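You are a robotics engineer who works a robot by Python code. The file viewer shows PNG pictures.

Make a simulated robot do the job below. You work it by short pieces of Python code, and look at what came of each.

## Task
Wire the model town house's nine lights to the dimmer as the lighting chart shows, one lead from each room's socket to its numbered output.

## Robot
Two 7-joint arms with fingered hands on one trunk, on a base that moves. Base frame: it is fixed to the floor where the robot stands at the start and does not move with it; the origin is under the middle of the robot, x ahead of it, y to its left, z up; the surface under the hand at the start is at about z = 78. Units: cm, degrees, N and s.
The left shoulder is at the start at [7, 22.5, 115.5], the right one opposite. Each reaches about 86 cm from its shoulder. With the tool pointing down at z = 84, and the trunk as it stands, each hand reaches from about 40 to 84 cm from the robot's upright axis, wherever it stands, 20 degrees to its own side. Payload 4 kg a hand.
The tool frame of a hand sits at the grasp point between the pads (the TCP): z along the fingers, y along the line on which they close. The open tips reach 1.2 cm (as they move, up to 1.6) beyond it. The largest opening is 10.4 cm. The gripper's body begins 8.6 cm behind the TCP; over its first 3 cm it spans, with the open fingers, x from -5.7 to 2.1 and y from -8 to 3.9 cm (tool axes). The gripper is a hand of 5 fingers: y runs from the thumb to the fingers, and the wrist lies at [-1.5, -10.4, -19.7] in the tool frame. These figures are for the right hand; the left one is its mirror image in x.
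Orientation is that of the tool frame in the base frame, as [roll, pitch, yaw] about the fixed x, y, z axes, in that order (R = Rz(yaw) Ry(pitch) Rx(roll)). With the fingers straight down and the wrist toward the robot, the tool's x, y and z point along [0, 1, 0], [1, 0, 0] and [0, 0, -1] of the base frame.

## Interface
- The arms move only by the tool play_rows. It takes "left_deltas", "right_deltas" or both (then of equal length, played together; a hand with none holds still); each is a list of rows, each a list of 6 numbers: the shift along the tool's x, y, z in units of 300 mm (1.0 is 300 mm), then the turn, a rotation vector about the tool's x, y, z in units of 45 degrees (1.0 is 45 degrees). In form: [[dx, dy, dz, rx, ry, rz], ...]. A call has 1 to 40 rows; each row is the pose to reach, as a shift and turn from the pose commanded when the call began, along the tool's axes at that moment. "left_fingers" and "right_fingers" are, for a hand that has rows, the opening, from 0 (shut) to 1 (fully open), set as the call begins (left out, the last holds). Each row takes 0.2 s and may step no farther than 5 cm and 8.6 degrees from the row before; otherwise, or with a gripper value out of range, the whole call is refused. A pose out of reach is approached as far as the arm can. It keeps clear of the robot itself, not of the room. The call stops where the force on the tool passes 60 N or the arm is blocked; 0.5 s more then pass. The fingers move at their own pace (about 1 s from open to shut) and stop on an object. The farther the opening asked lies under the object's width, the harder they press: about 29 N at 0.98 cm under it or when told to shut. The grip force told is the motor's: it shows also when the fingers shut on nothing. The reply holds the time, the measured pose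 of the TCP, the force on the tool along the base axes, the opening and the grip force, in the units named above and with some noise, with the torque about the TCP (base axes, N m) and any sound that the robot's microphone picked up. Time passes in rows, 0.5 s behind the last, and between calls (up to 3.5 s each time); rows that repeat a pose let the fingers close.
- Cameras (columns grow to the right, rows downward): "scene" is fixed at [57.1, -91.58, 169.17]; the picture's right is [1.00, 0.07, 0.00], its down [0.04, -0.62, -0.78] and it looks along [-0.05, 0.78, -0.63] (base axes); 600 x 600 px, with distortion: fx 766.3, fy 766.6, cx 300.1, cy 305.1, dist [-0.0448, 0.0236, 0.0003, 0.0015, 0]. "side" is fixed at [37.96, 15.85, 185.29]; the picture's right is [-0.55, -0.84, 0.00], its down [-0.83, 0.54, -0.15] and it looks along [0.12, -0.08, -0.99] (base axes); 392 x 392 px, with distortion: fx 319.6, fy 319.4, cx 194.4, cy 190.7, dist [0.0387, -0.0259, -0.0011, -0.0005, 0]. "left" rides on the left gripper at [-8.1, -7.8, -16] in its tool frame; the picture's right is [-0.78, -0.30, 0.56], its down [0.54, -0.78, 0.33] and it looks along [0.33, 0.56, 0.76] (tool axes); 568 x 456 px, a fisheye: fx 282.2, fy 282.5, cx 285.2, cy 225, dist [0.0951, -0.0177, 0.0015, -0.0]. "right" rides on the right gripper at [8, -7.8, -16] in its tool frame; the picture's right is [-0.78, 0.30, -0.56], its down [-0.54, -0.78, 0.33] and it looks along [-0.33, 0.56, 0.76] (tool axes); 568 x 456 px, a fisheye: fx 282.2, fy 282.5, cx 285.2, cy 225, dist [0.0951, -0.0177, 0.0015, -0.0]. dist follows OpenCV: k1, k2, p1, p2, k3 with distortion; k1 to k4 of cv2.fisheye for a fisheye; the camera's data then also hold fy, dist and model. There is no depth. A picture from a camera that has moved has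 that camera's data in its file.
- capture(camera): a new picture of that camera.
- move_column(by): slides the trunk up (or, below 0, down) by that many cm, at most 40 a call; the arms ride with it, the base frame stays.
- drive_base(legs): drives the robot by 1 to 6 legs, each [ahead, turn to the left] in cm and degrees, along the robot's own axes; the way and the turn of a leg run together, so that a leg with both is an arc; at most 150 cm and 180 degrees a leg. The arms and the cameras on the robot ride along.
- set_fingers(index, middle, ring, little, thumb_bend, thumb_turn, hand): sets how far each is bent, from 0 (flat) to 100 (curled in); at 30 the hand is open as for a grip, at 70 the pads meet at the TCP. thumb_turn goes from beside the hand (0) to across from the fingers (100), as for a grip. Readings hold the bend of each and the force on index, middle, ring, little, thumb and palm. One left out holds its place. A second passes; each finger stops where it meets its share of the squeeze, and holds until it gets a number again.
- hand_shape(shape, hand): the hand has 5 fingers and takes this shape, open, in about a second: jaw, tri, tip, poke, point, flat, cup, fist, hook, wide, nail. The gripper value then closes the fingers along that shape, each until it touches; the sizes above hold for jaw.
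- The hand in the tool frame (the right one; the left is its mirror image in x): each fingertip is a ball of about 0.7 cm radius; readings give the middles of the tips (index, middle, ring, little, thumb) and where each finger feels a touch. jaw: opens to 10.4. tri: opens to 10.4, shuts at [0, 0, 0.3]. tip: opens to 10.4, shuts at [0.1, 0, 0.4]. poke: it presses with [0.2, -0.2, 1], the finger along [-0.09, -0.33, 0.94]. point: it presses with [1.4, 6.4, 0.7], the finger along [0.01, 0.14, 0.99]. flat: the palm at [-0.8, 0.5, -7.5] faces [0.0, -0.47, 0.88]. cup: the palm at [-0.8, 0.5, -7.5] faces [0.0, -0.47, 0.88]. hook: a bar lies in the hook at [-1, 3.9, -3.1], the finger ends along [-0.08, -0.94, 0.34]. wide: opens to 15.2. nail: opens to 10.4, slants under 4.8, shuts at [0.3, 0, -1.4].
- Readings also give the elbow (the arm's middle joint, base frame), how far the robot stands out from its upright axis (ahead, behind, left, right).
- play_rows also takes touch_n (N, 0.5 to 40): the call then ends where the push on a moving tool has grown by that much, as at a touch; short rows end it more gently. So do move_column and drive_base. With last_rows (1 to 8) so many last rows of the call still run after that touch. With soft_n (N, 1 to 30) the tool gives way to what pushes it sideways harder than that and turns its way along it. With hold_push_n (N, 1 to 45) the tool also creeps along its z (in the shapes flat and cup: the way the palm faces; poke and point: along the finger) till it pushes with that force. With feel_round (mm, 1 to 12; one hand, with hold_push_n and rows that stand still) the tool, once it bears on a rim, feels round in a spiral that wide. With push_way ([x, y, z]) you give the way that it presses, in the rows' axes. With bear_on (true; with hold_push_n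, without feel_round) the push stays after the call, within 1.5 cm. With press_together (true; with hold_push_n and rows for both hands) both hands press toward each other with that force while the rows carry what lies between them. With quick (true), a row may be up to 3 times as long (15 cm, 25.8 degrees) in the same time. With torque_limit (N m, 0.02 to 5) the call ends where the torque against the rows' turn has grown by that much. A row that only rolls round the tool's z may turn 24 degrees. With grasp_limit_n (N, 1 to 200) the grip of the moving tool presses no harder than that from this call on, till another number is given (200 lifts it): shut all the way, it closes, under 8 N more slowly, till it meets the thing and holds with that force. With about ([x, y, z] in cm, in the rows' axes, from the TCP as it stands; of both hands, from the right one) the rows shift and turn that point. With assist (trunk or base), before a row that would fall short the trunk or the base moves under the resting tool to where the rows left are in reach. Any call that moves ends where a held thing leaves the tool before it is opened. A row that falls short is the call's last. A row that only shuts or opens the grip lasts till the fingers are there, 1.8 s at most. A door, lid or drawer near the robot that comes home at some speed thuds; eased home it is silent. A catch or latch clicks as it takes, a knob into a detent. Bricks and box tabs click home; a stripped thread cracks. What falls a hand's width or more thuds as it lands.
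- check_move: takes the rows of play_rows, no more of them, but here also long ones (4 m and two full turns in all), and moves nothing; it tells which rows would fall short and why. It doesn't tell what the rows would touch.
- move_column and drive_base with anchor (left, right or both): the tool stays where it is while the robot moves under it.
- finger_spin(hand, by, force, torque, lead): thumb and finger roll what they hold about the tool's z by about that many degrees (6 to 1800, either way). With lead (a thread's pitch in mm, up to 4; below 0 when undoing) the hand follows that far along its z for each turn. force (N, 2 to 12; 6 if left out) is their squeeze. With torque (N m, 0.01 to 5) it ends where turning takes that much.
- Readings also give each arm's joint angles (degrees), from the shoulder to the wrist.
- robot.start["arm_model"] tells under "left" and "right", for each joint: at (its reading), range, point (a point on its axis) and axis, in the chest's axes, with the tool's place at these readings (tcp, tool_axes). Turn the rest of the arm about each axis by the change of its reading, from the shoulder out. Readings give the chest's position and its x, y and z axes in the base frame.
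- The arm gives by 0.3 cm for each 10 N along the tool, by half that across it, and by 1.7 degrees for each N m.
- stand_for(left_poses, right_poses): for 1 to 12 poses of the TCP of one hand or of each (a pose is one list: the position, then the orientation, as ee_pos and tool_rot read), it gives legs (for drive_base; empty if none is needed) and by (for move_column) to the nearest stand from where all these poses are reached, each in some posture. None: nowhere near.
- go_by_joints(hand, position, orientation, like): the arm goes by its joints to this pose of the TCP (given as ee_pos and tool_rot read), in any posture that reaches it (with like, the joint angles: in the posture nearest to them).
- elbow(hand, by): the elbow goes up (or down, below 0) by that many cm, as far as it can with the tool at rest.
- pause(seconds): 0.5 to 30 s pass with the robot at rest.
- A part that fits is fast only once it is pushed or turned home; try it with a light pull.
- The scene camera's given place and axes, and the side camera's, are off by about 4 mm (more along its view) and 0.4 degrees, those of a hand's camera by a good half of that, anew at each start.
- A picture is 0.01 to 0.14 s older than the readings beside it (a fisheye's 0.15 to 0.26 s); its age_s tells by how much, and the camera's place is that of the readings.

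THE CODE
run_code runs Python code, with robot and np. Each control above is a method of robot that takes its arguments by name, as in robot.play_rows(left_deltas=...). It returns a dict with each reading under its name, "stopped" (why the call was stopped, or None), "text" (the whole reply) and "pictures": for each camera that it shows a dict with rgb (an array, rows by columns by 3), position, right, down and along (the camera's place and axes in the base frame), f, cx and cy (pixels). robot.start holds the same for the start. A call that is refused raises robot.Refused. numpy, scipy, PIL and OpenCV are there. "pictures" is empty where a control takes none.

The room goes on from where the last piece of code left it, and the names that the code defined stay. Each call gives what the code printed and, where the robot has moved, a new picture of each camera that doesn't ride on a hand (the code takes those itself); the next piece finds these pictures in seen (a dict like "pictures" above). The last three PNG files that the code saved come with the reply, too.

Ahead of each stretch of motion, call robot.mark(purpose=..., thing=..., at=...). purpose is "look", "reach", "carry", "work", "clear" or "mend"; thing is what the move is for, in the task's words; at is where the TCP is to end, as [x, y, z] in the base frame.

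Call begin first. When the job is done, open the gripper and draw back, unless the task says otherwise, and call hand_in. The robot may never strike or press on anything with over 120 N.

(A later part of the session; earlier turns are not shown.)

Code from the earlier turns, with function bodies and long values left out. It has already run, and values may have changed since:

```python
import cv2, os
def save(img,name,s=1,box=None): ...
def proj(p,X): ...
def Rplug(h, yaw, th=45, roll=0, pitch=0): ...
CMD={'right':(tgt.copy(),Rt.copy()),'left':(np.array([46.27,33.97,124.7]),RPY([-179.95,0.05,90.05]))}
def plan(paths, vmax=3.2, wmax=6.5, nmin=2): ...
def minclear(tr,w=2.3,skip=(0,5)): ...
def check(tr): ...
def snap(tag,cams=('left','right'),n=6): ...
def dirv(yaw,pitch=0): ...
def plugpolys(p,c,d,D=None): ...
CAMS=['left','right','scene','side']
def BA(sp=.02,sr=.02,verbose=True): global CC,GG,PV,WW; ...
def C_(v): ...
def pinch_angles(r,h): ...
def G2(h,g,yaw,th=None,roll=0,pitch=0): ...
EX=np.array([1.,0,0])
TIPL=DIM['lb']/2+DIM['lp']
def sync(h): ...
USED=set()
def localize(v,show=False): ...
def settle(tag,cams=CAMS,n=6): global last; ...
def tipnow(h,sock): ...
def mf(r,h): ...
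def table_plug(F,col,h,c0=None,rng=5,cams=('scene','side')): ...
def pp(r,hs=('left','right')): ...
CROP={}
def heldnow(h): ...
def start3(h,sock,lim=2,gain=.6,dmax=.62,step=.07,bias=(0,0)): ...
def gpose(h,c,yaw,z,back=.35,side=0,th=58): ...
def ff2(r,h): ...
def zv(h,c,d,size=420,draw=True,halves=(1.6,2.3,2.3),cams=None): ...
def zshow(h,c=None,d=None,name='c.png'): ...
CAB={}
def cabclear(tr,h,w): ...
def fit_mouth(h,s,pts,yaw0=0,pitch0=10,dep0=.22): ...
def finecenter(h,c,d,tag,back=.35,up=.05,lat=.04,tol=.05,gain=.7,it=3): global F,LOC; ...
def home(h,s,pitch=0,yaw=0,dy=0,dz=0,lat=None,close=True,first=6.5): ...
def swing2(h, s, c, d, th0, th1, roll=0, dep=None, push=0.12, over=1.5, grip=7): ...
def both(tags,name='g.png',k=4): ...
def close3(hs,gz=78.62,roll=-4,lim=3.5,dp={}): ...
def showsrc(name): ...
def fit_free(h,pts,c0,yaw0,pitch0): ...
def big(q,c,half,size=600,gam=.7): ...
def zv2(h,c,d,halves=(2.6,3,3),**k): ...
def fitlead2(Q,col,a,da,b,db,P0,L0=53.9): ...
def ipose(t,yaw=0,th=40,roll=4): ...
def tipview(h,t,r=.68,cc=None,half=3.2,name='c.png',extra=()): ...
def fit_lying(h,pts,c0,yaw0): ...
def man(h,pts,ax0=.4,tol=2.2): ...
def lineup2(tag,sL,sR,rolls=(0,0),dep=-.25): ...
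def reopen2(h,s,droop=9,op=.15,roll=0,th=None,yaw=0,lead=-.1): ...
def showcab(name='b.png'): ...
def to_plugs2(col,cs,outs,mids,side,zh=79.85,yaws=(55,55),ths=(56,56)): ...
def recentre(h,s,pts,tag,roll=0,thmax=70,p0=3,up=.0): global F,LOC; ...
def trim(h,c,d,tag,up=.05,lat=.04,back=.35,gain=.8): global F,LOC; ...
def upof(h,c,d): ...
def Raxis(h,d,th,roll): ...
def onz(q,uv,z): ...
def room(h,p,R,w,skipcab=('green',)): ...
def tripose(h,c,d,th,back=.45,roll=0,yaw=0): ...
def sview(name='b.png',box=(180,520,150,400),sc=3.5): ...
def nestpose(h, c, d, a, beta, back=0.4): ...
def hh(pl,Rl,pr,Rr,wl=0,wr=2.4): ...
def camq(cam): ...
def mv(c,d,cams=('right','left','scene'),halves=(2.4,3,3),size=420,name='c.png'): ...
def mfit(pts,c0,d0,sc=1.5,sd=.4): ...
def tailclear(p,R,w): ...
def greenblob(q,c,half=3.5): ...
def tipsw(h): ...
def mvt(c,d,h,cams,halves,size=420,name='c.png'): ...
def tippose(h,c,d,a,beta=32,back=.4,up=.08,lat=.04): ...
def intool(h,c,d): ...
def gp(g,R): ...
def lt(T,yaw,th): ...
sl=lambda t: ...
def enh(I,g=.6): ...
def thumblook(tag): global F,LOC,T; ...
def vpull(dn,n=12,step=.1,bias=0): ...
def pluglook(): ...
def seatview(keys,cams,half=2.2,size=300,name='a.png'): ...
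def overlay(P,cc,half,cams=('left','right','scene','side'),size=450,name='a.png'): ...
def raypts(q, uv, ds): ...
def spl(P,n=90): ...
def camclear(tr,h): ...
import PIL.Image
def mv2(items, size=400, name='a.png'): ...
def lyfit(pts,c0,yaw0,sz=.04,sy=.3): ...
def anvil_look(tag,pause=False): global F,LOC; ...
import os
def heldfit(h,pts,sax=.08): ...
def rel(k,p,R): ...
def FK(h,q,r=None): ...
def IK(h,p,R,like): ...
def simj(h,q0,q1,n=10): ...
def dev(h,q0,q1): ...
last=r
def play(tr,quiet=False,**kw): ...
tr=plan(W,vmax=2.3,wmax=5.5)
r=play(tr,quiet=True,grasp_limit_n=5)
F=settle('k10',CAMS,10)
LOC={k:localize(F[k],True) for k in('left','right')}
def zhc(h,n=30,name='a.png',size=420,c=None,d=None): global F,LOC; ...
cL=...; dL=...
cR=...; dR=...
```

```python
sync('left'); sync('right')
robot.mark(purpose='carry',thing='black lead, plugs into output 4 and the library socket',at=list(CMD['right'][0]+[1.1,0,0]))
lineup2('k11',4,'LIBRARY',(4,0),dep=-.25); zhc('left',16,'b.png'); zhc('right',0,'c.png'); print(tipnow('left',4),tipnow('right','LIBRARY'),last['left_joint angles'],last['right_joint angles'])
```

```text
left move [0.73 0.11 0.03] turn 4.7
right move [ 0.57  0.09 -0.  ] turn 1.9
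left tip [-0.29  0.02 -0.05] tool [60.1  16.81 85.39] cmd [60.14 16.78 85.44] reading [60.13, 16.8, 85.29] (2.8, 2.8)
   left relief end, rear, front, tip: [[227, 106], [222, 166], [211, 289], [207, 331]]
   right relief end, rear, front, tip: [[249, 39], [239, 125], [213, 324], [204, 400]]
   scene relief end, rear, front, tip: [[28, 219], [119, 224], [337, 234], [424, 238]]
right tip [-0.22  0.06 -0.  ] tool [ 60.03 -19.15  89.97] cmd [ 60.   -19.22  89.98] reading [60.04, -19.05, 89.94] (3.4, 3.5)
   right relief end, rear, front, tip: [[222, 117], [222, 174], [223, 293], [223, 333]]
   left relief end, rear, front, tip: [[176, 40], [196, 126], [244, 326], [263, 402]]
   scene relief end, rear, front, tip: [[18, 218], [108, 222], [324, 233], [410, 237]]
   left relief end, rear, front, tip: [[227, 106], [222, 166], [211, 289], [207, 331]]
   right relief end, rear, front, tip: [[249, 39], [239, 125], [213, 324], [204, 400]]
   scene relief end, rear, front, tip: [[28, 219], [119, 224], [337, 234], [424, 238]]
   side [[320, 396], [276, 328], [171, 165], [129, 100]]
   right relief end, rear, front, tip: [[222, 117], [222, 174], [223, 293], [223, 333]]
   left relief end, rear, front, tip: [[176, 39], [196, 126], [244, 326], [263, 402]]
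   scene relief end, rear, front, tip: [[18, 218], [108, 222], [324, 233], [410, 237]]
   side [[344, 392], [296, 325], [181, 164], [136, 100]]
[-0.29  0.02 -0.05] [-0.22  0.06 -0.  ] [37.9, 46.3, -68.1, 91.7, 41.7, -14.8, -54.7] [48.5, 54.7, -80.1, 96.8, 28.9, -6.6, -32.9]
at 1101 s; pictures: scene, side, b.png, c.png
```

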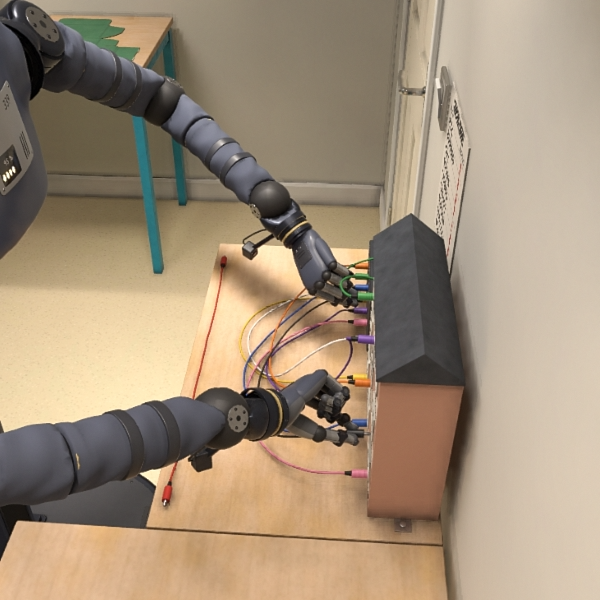

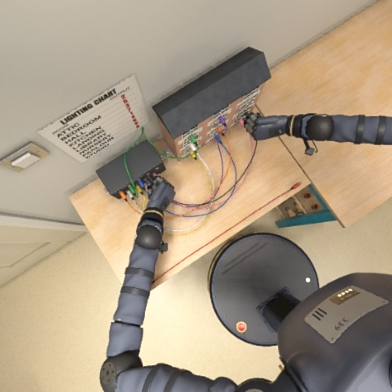

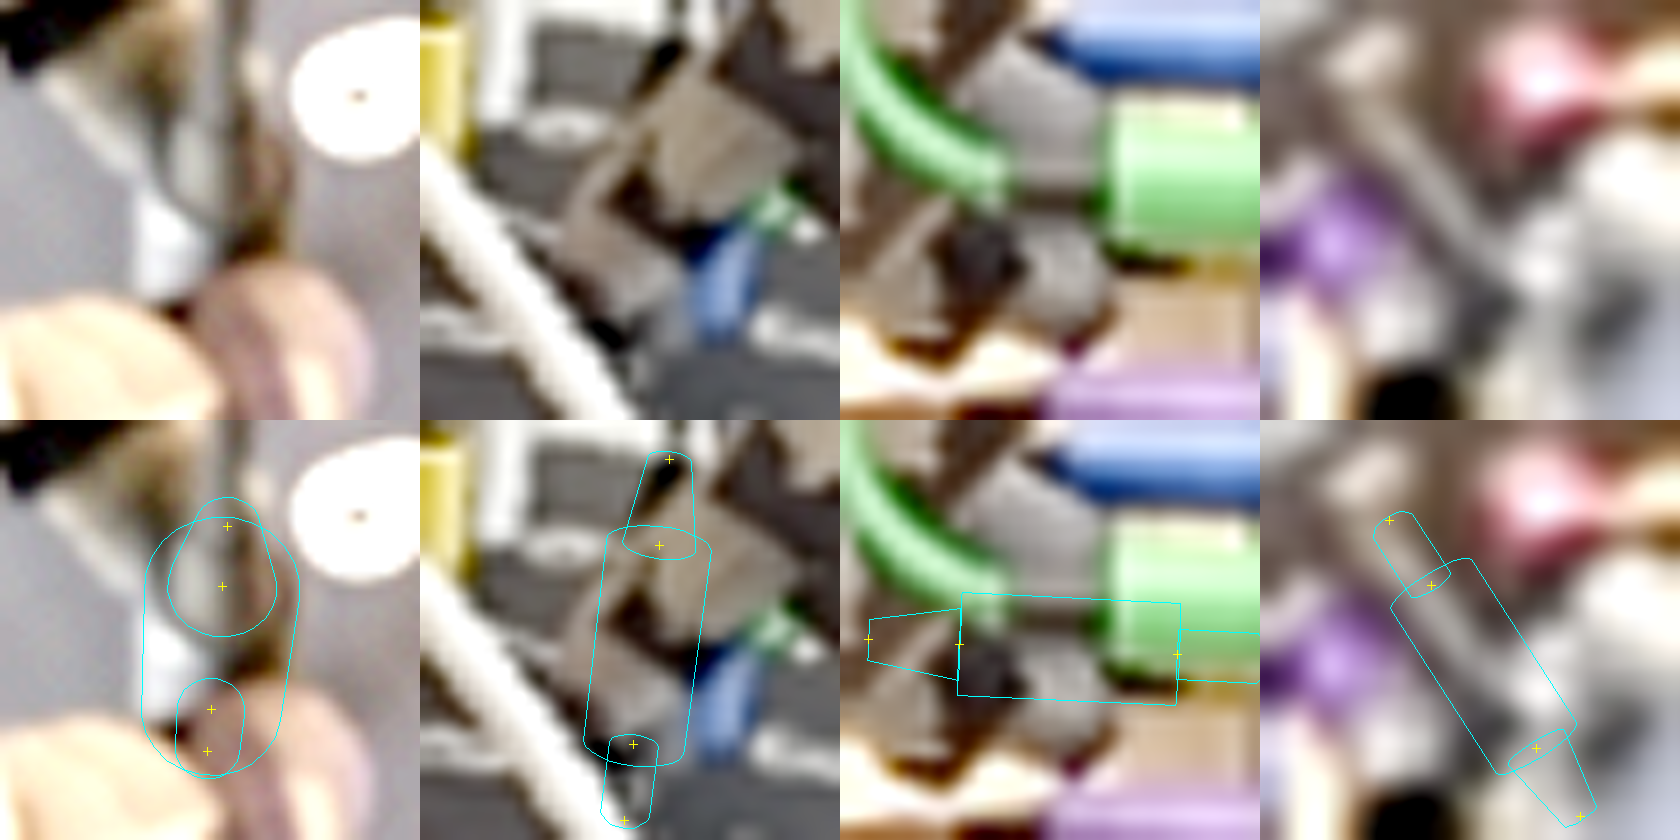

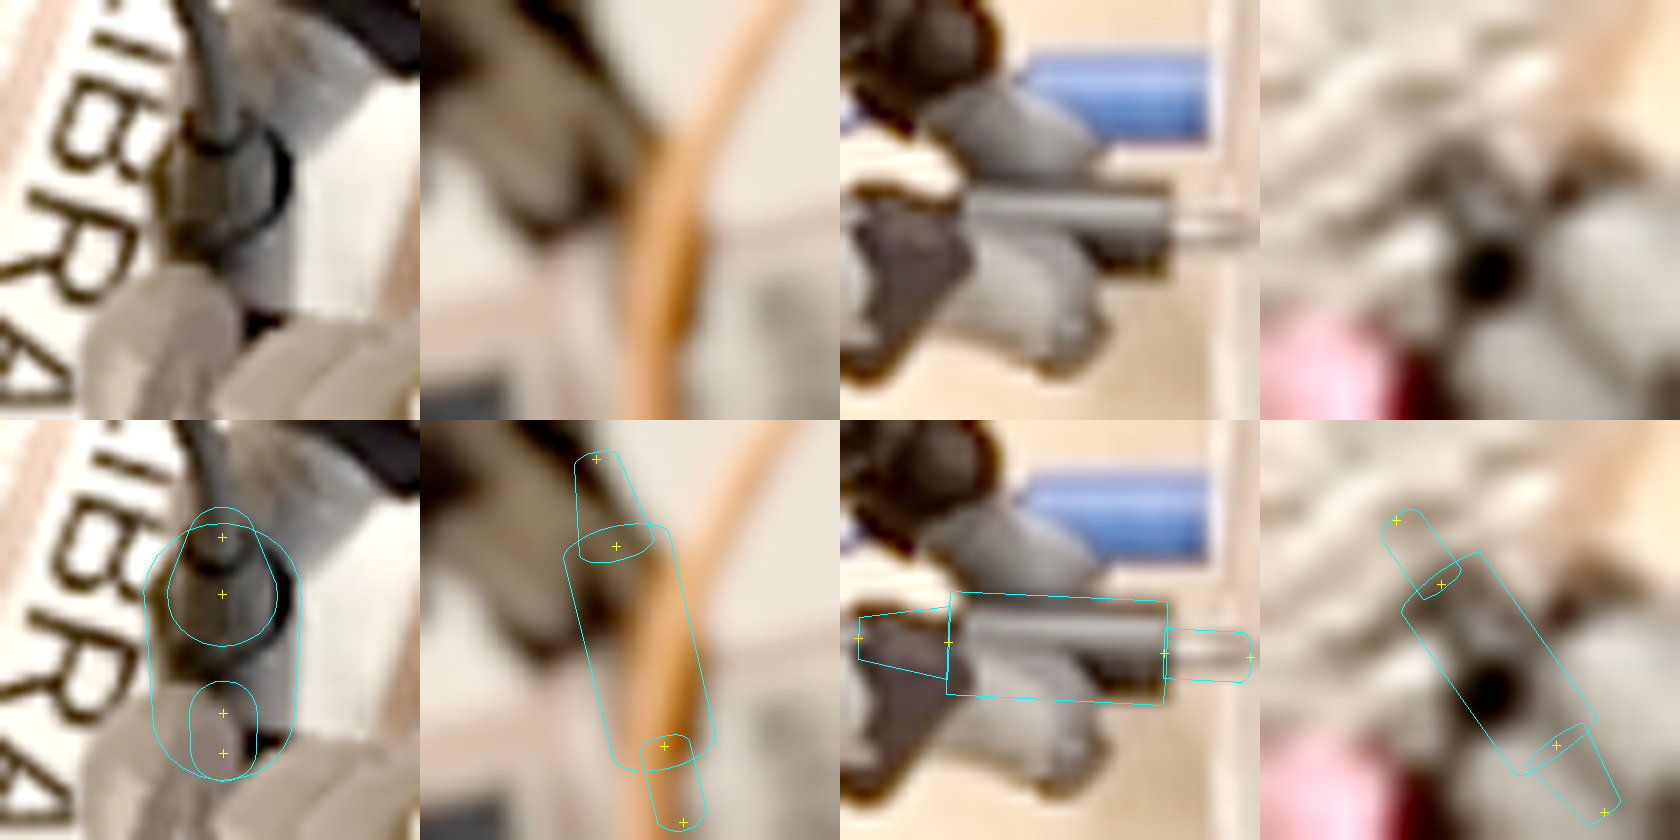

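```python
h='right'
cR,dR=man('right',[('right',-2.2,217,128,6),('right',-1.2,222,184,3),('right',1.2,228,295,6),('scene',1.2,328,230,4),('scene',2.15,410,228,5)],.3); print(upof('right',cR,dR),tipnow('right','LIBRARY'))
start3(h,'LIBRARY',lim=2.2,gain=.8,dmax=.5)
zhc(h,10,'c.png'); print(tipnow(h,'LIBRARY'),LOC[h][1].round(2),CMD[h][0].round(2),pinch_angles(last,h))
```

```text
right x [0.05 0.04 0.2  2.53 2.31] sd [0.03 0.03 0.02 0.88 0.9 ] res [ 0.2  0.2 -0.2 -0.1  0.   0.1 -0.4 -0.4  0.4  0.5  0.1  0.4  1.   0.4  0.3] 
   c [ 60.67 -19.31  89.76] yaw,pitch [1.4 0.8] tip [ 62.82 -19.26  89.79]
   plug from G: across -0.16 (want .04) up -0.01 (want -.05) pinch behind middle 0.33
(np.float64(-0.007648360182052233), np.float64(-0.15645752002838026)) [-0.2   0.08  0.05]
right start: row depth 0.28 depth by reading 0.08 moved [ 0.28 -0.26 -0.02] F [-1.2, -0.1, -0.5] ff 3.7 3.7 tips [0.15, 0.88, 0.45] [-0.11, -1.28, 0.34]  the force on the tool changed by as much as 
   right relief end, rear, front, tip: [[209, 120], [212, 175], [219, 287], [221, 325]]
   left relief end, rear, front, tip: [[184, 41], [203, 127], [249, 328], [267, 405]]
   scene relief end, rear, front, tip: [[26, 217], [116, 219], [333, 224], [418, 226]]
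   side [[336, 387], [287, 321], [168, 162], [122, 99]]
[0.15 0.03 0.04] [ 60.38 -19.21  89.96] [ 60.32 -19.28  89.94] [-3, 1]
at 1103 s; pictures: scene, side, c.png
```

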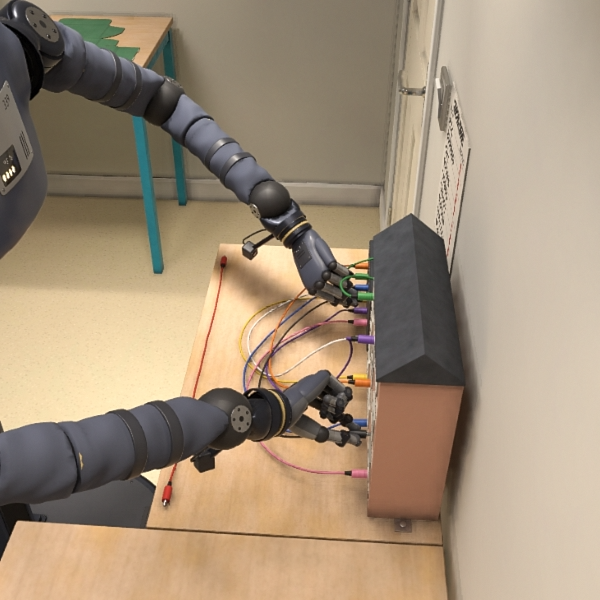

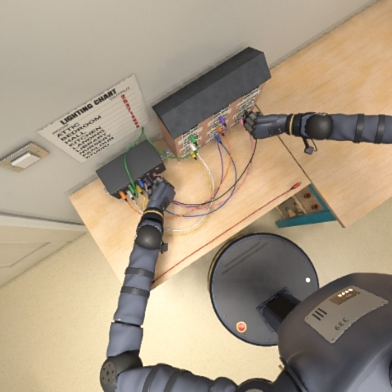

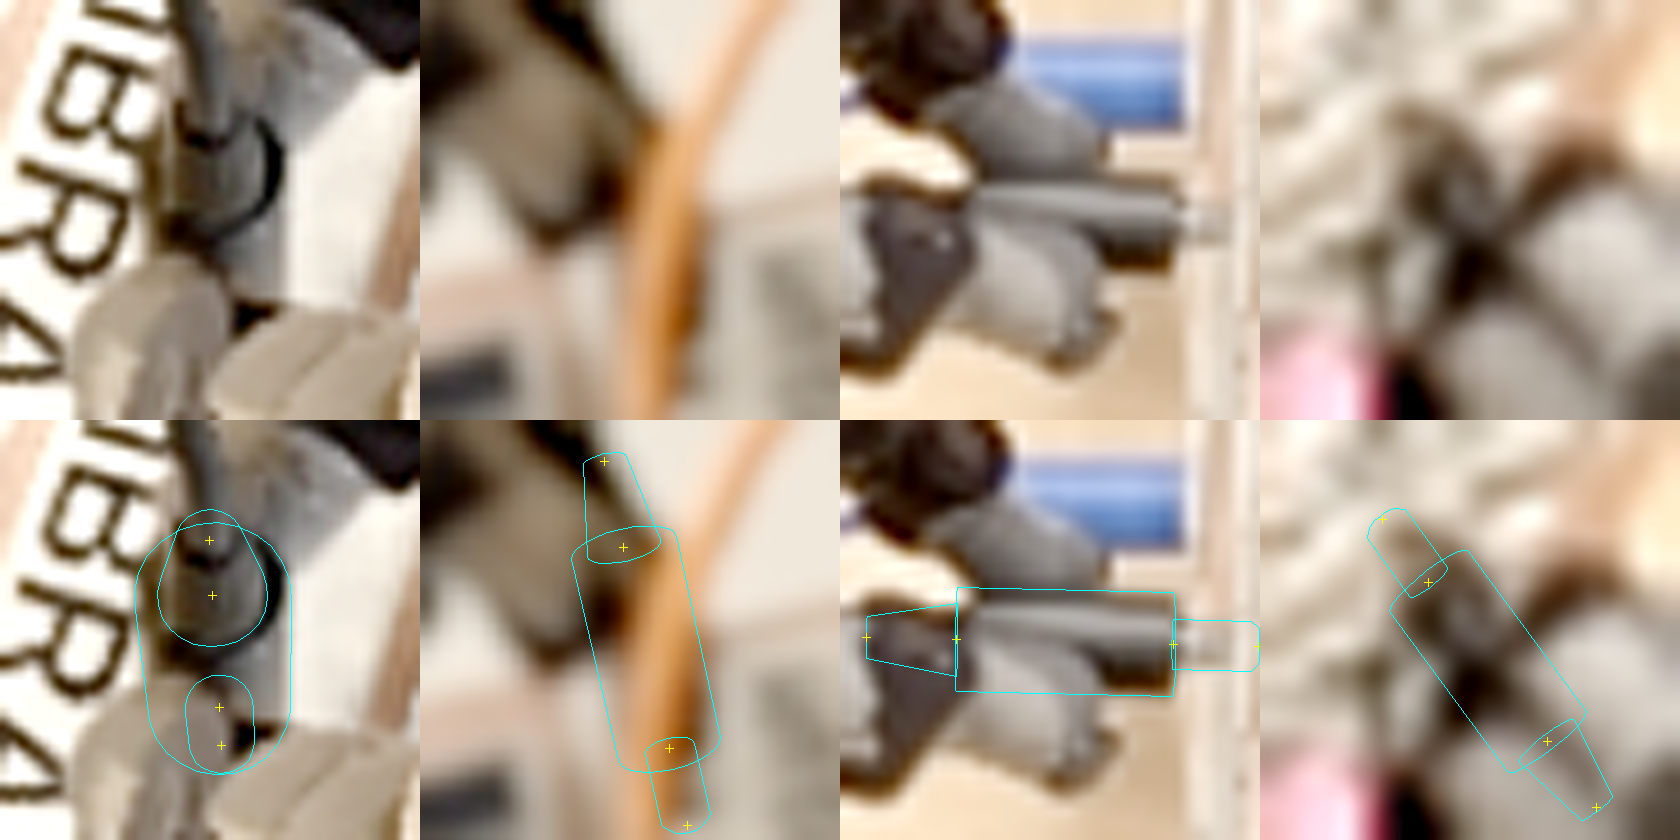

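```python
ok=home(h,'LIBRARY',pitch=.8,yaw=-1.2,dy=0,dz=.03,close=False); print(ok)
F=snap('k12',CAMS,14); LOC={k:localize(F[k]) for k in('left','right')}
zhc(h,0,'c.png',c=WW['LIBRARY']+[(.95 if ok else .3)-TIPL,0,0],d=EX); print('left tip',tipnow('left',4)); zhc('left',0,'b.png')
```

```text
right press: moved [0.43 0.18 0.01] F [-4.2, -0.1, -1.1] g 12.4 ff 13.6 14.0 ang [-7, 2] tips [0.15, 0.88, 0.45] [-0.09, -1.22, 0.34] ['stopped in row 9 (right hand): the force on the tool changed by as muc']
right press: moved [ 0.56 -0.08  0.11] F [-7.2, -1.5, 1.5] g 21.0 ff 20.6 23.1 ang [-6, 21] tips [0.18, 0.79, 0.45] [-0.11, -1.09, 0.25] ['heard: snap', 'stopped in row 13 (right hand): the force on the tool changed by as mu']
right tug: force [3.74, -1.03, 0.47] pos [61.23, -19.12, 89.94]
True
   right relief end, rear, front, tip: [[216, 122], [219, 176], [226, 288], [228, 326]]
   left relief end, rear, front, tip: [[185, 42], [206, 126], [253, 321], [272, 395]]
   scene relief end, rear, front, tip: [[24, 215], [114, 219], [330, 230], [416, 234]]
   side [[345, 389], [297, 322], [183, 161], [138, 98]]
left tip [-0.31  0.01 -0.05]
   left relief end, rear, front, tip: [[227, 106], [222, 166], [211, 289], [207, 331]]
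   right relief end, rear, front, tip: [[242, 41], [234, 124], [213, 317], [205, 391]]
   scene relief end, rear, front, tip: [[26, 220], [117, 224], [335, 234], [422, 238]]
   side [[321, 397], [277, 329], [172, 166], [131, 101]]
at 1110 s; pictures: scene, side, c.png, b.png
```

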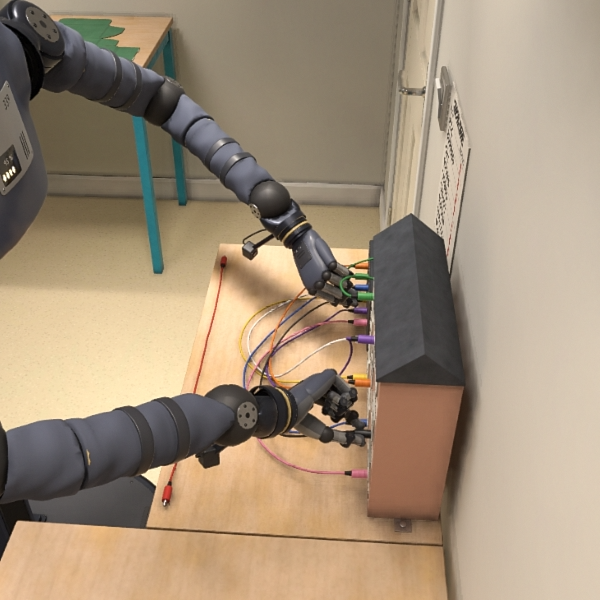

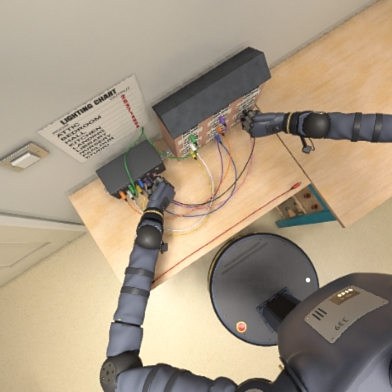

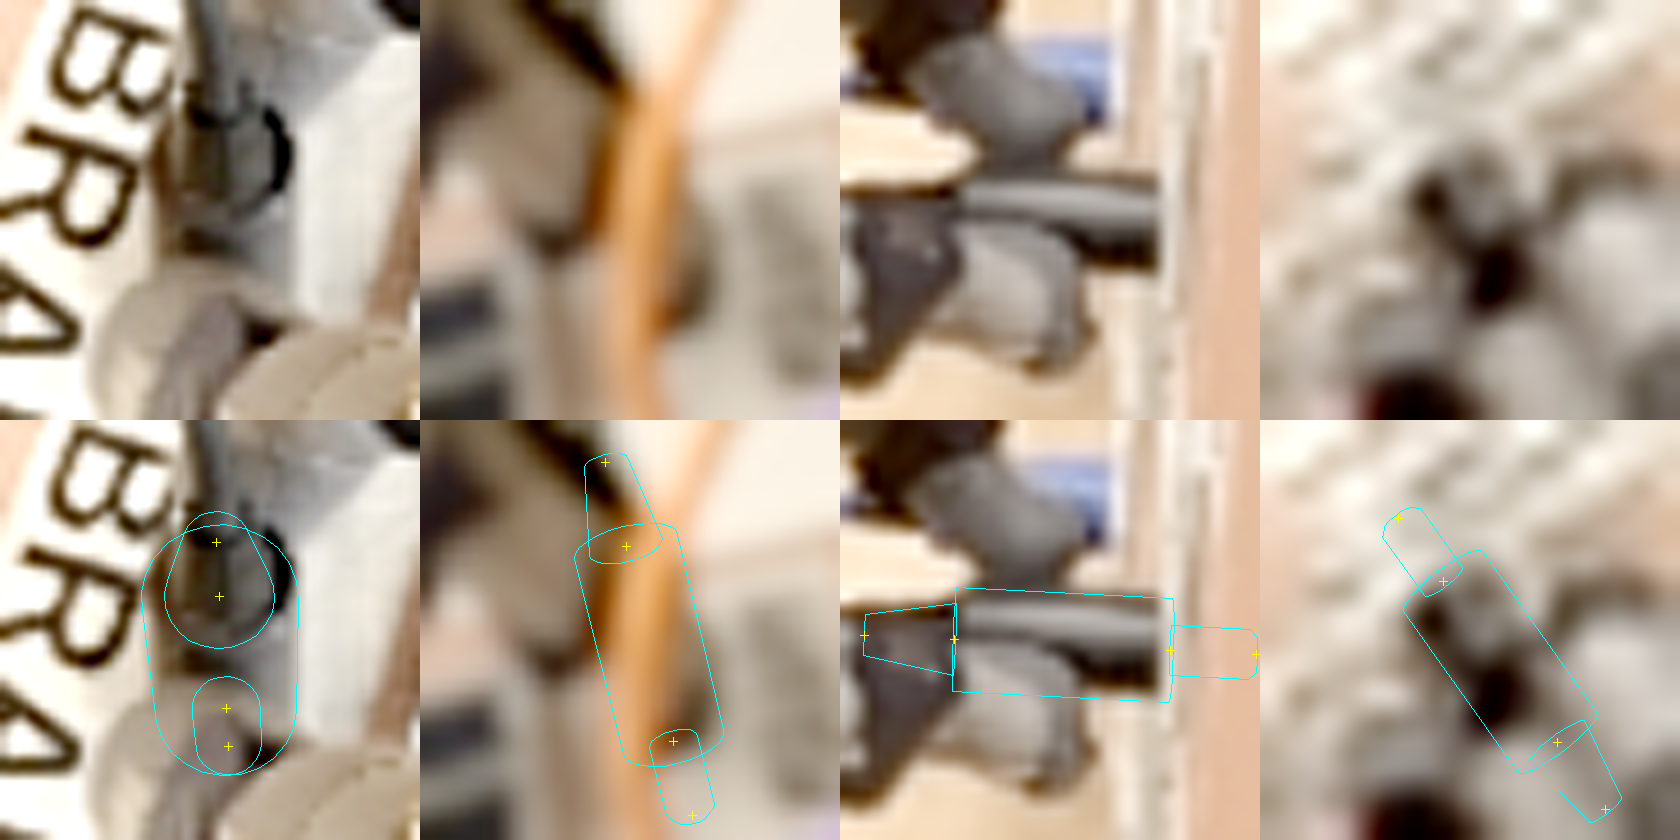

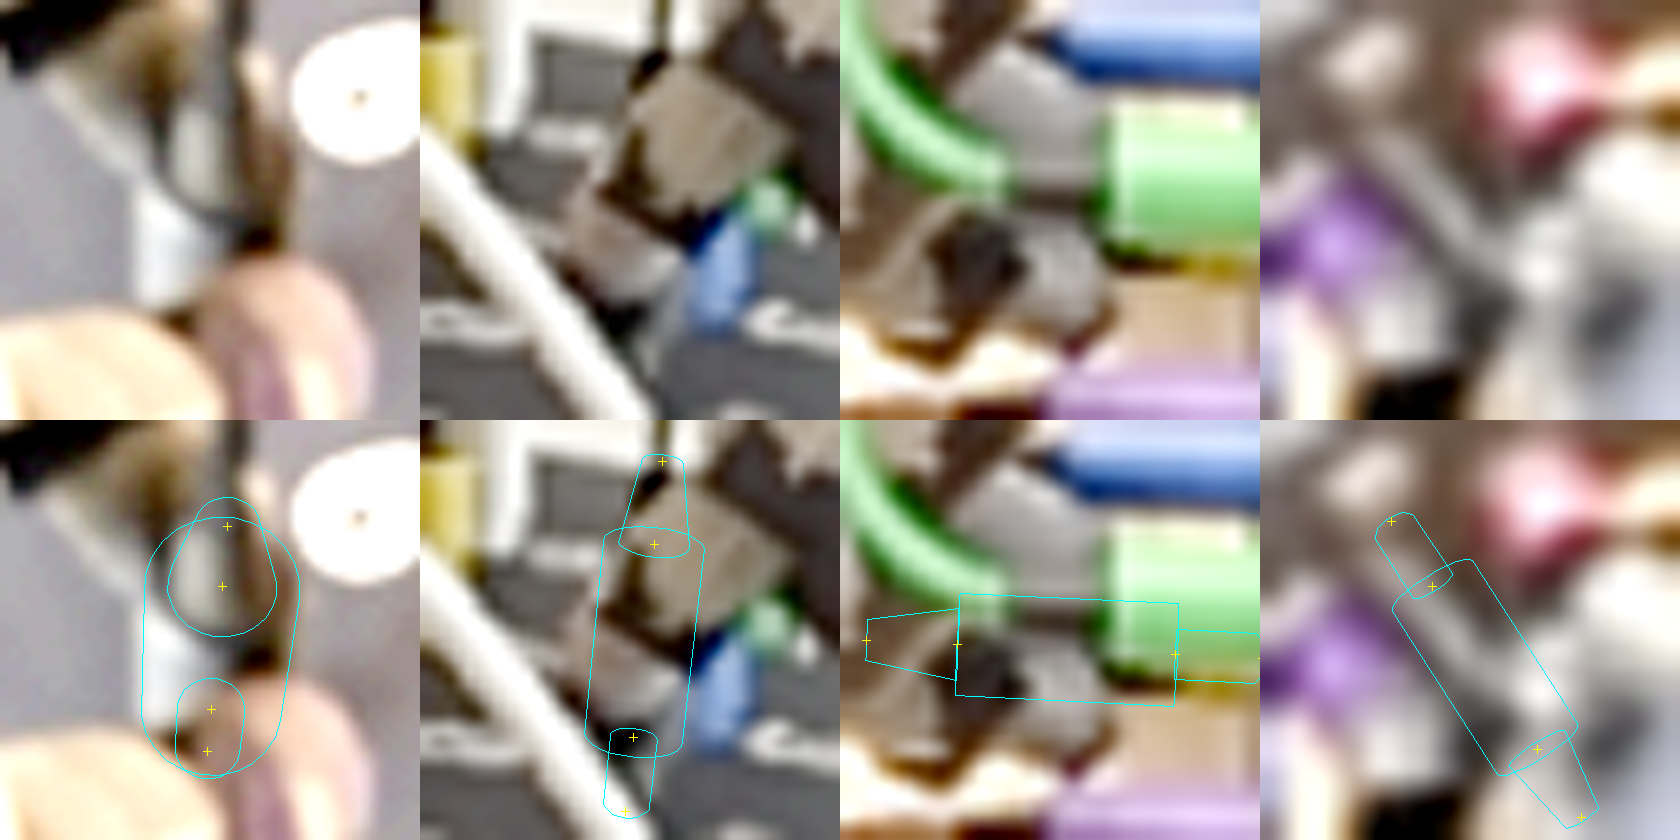

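```python
h='left'
robot.mark(purpose='carry',thing='black lead, dimmer plug into output 4',at=list(CMD[h][0]+[.6,0,0]))
start3(h,4,lim=2.2,gain=.7,dmax=.5)
last=robot.pause(seconds=.5); print(mf(last,h),ff2(last,h),pinch_angles(last,h))
zhc(h,14,'c.png'); print(tipnow(h,4),LOC[h][1].round(2),CMD[h][0].round(2))
```

```text
left start: row depth 0.35 depth by reading 0.2 moved [ 0.51  0.02 -0.02] F [-1.7, 0.4, 0.1] ff 3.3 3.0 tips [-0.11, 1.2, 0.37] [0.07, -1.08, 0.36] the force on the tool changed by as much as w
[-0.97, -0.13, -0.18] (3.4, 3.1) [-13, 13]
   left relief end, rear, front, tip: [[227, 106], [222, 166], [211, 289], [207, 331]]
   right relief end, rear, front, tip: [[241, 38], [232, 120], [212, 312], [204, 385]]
   scene relief end, rear, front, tip: [[32, 222], [123, 226], [341, 237], [428, 241]]
   side [[331, 393], [287, 325], [182, 162], [141, 97]]
[ 0.11 -0.03 -0.03] [60.5  16.77 85.41] [60.69 16.78 85.47]
at 1113 s; pictures: scene, side, c.png
```

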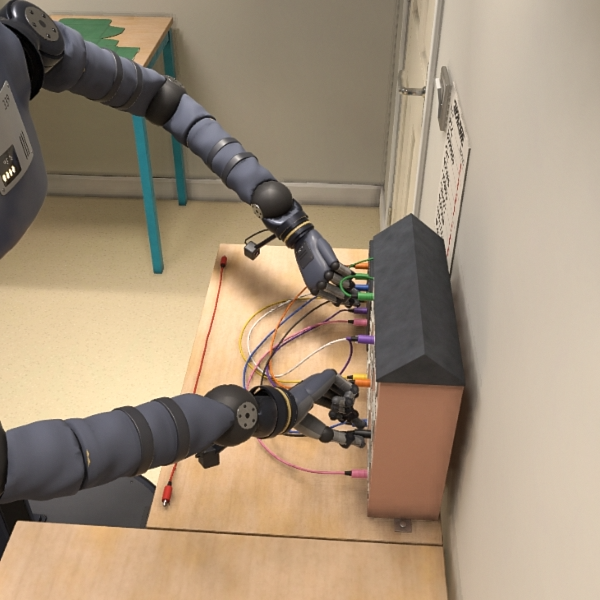

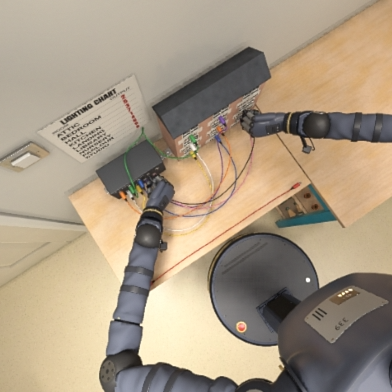

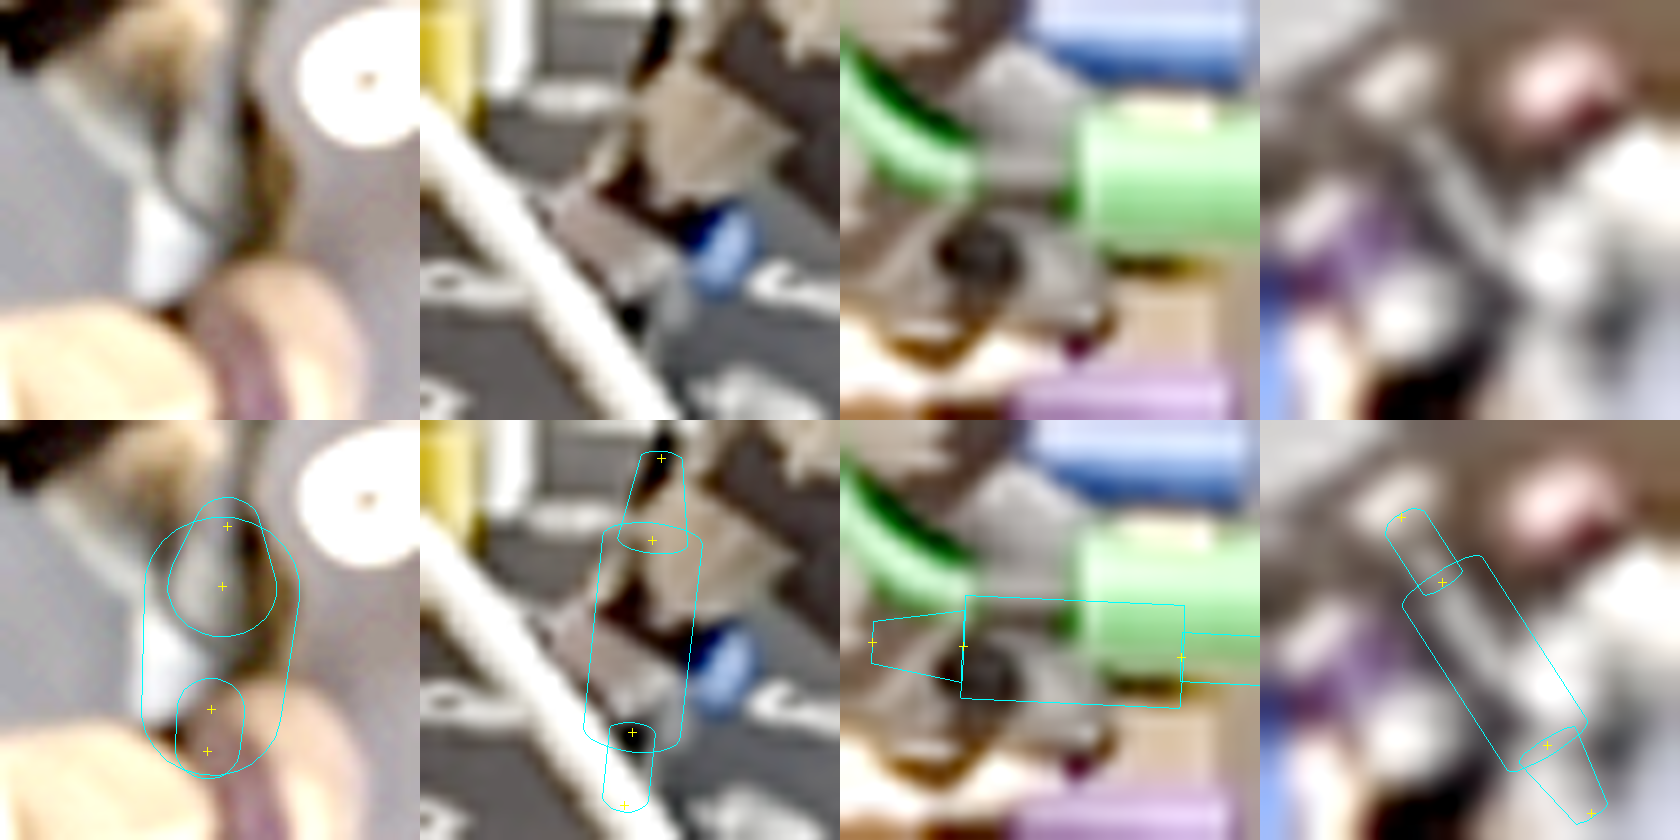

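```python
ok=home(h,4,pitch=1.2,yaw=0,dy=0,dz=0,close=False); print(ok)
F=snap('k13',CAMS,14); LOC={k:localize(F[k]) for k in('left','right')}
zhc(h,0,'c.png',c=WW[4]+[(.95 if ok else .3)-TIPL,0,0],d=EX); print(tipnow(h,4),LOC[h][1].round(2),CMD[h][0].round(2))
```

```text
left press: moved [ 0.26 -0.02  0.12] F [-2.0, 0.2, -0.7] g 13.1 ff 13.0 12.8 ang [-20, 7] tips [-0.14, 1.1, 0.42] [0.14, -1.01, 0.35] ['stopped in row 10 (left hand): the force on the tool changed by as muc']
left press: moved [ 0.59 -0.09 -0.06] F [-4.6, -0.8, 0.2] g 20.8 ff 21.7 21.4 ang [-5, 9] tips [-0.18, 1.13, 0.33] [0.14, -1.01, 0.35] ['heard: snap', 'stopped in row 13 (left hand): the force on the tool changed by as muc']
left tug: force [4.2, -1.15, -0.74] pos [61.13, 16.85, 85.65]
True
   left relief end, rear, front, tip: [[234, 104], [226, 164], [209, 290], [203, 332]]
   right relief end, rear, front, tip: [[237, 33], [228, 119], [207, 319], [199, 396]]
   scene relief end, rear, front, tip: [[28, 223], [119, 227], [337, 236], [424, 240]]
   side [[346, 389], [302, 321], [196, 158], [154, 94]]
[ 0.75 -0.01 -0.03] [61.15 16.8  85.47] [61.16 16.67 85.49]
at 1121 s; pictures: scene, side, c.png
```

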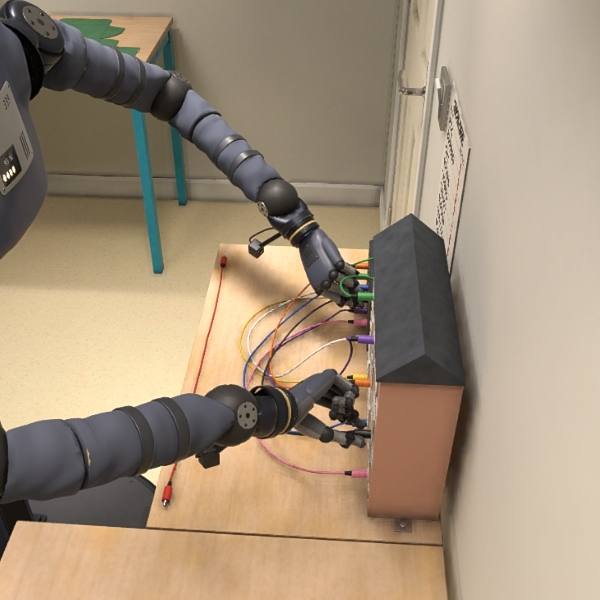

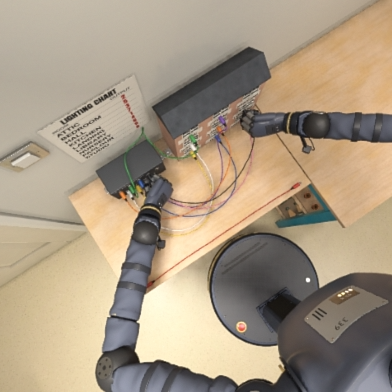

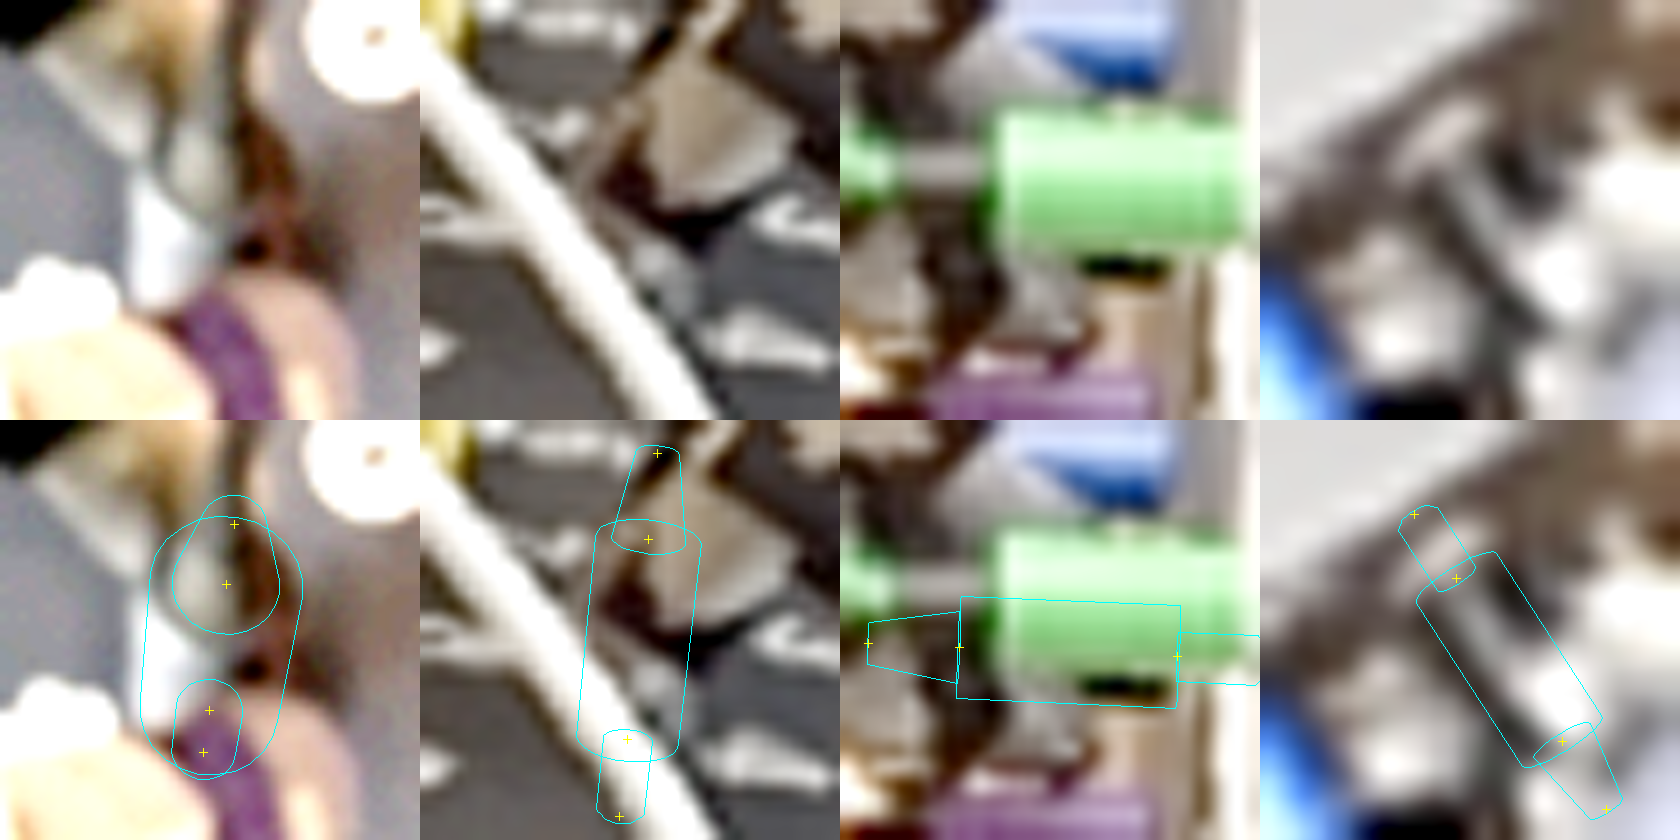

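```python
print(USED)
F0=snap('r0',('scene','side'),16); F.update(F0)
table_plug(F0,'red','left',[34.05,35.7,78.57],2); table_plug(F0,'red','right',[34.15,-22.75,78.57],2)
E=np.array([[32,y,78] for y in np.arange(-30,44,.5)])
def edgeview(cc,cams,half=4,size=450,name='a.png',xs=(32,)):
    P=np.array([[x,y,78] for x in xs for y in np.arange(cc[1]-14,cc[1]+14,.7)]); overlay(P,cc,half,cams,size,name); return np.array(PIL.Image.open(name).convert('RGB'))
save(np.vstack([edgeview([33,35.7,78],('scene','side')),edgeview([33,-22.7,78],('scene','side'))]),'a.png')
```

```text
{'NURSERY', 2, 3, 1, 4, 6, 7, 8, 9, 'ATTIC', 'HALL', 'KITCHEN', 'STUDIO', 'PARLOUR', 'LANDING', 'LIBRARY'}
   red left scene [33.93 35.7  78.57] 92.0 0.09
   red left side [33.87 35.36 78.57] 96.0 0.43
   red right scene [ 34.09 -22.81  78.57] -90.0 0.08
   red right side [ 34.14 -22.79  78.57] -90.0 0.07
at 1121 s; pictures: a.png
```

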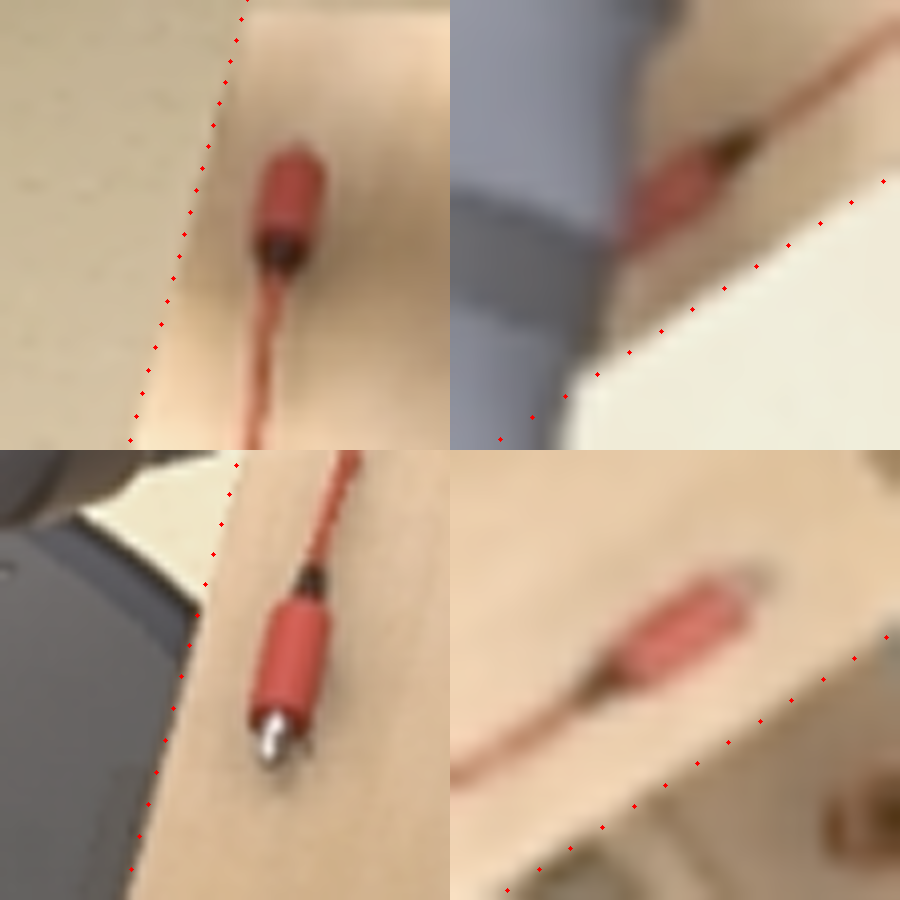

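```python
LOC={k:localize(F[k]) for k in('left','right')}; sync('left'); sync('right'); print(last['left_joint angles'],last['right_joint angles'],last['left_gripper_width'])
Q=[C_(F0['scene']),C_(F0['side']),LOC['right'][0],LOC['left'][0]]
CAB['black']=spl([WW[4]+[-3.4,0,0],[55,15.8,83.8],[49.5,11,81.5],[45.5,3,80.5],[45,-5,81.5],[48,-13,84.5],[54,-18,88],WW['LIBRARY']+[-3.4,0,0]])
CS={'left':([33.93,35.7],90),'right':([34.1,-22.8],-90)}; SIDE=(.05,.05)
gL=gpose('left',*CS['left'],79.85,side=SIDE[0]); gR=gpose('right',*CS['right'],79.85,side=SIDE[1])
(pL,RL),(pR,RR)=CMD['left'],CMD['right']
W={'left':[(pL+[-.4,0,1.1],RL),(pL+[-2.8,.2,3.2],RL),(np.array([53.5,21.5,91]),Rplug('left',16,50,2)),(np.array([43.5,30.5,88.5]),Rplug('left',55,50)),(gL[0]+[0,0,2.6],gL[1]),gL],
   'right':[(pR+[-.4,0,1.1],RR),(pR+[-2.6,-.3,2.8],RR),(np.array([53.5,-21.5,93]),Rplug('right',-16,54)),(np.array([43.5,-23,89]),Rplug('right',-55,54)),(gR[0]+[0,0,2.6],gR[1]),gR]}
tr=plan(W,vmax=2.6,wmax=6.5)
for k in tr: tr[k]+=[tr[k][-1]]
c_=check(tr); print(len(tr['left']),c_,minclear(tr,1.7),[cabclear(tr,k,1.7) for k in tr],[camclear(tr,k) for k in tr])
t2={k:tr[k]+[G2(k,[32.4,CS[k][0][1]-sg*.3,78.7],sg*90,58,-13)] for k,sg in(('left',1),('right',-1))}; print(check(t2))
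for i in range(6): print(room('left',*tr['left'][i],1.7,skipcab=()),room('right',*tr['right'][i],1.7,skipcab=()))
```

```text
[42.6, 46.0, -72.8, 89.2, 46.9, -13.7, -56.3] [50.6, 53.4, -81.5, 95.0, 30.2, -7.3, -32.3] 1.48
23 every row is in reach {'left': {'dimmer': (2.45, 1, 0), 'table': (1.54, 1, 21)}, 'right': {'house': (2.52, 1, 0), 'table': (1.54, 1, 21)}} [{'blue': (1.45, 0, [60.0, 20.0, 85.0]), 'black': (1.4, 0, [60.0, 17.0, 85.0])}, {'black': (1.17, 0, [60.0, -19.0, 90.0])}] [{}, {}]
every row is in reach
{4: 0.44} {'LIBRARY': 0.35}
{} {}
{} {}
{} {}
{} {}
{} {}
at 1121 s; pictures: scene, side
```

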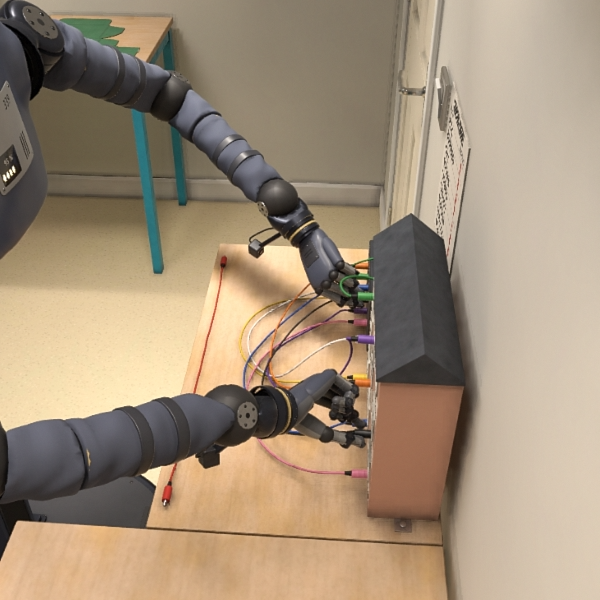

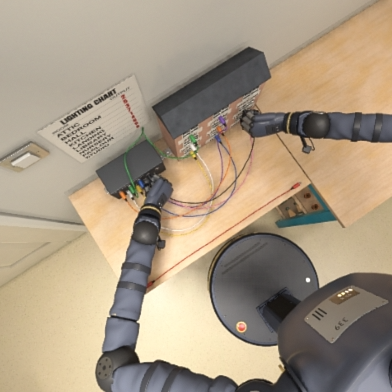

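```python
robot.mark(purpose='reach',thing='red lead, both plugs (output 5 and bedroom)',at=list(gR[0]))
r=play(tr,quiet=True,left_fingers=.165,right_fingers=.165,grasp_limit_n=3.5); pp(r); print([np.round(r[k+'_joint angles']) for k in tr])
F=settle('r1',CAMS,8); LOC={k:localize(F[k]) for k in('left','right')}
for k in LOC: print(k,LOC[k][1].round(2),CMD[k][0].round(2))
cK={k:np.array([*CS[k][0],78.57]) for k in CS}
mv2([('Lo','left',cK['left'],dirv(90),1.8),('Ro','right',cK['right'],dirv(-90),1.8),('Rs','scene',cK['right'],dirv(-90),3.5)],380); os.remove('t.png')
save(np.hstack([edgeview([32.5,33,78.3],('left',),4,600,'b.png'),edgeview([32.5,-20,78.3],('right',),4,600,'b.png')]),'b.png')
```

```text
left pos [34.19, 35.18, 79.83] w 1.78 g 0.0 ff 0.1 0.1 ang None tips [-0.05, 1.53, 0.42] [0.04, -1.63, 0.27] F [0.8, -0.2, -0.3] None
right pos [34.29, -22.3, 79.82] w 1.61 g 0.2 ff 0.0 0.1 ang None tips [-0.02, 1.58, 0.42] [0.01, -1.72, 0.38] F [-0.3, 0.2, 0.4] None
[array([-22.,  22., -25., 111., -56., -76.,  23.]), array([ -8.,  16., -48., 104., -60., -96.,  27.])]
left [34.18 35.2  79.91] [34.06 35.04 79.85]
right [ 34.27 -22.37  79.88] [ 34.23 -22.14  79.85]
   left relief end, rear, front, tip: [[193, 96], [193, 146], [193, 247], [193, 282]]
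   right relief end, rear, front, tip: [[196, 93], [198, 142], [202, 243], [204, 278]]
   scene relief end, rear, front, tip: [[221, 107], [211, 148], [186, 250], [176, 291]]
at 1126 s; pictures: scene, side, a.png, b.png
```

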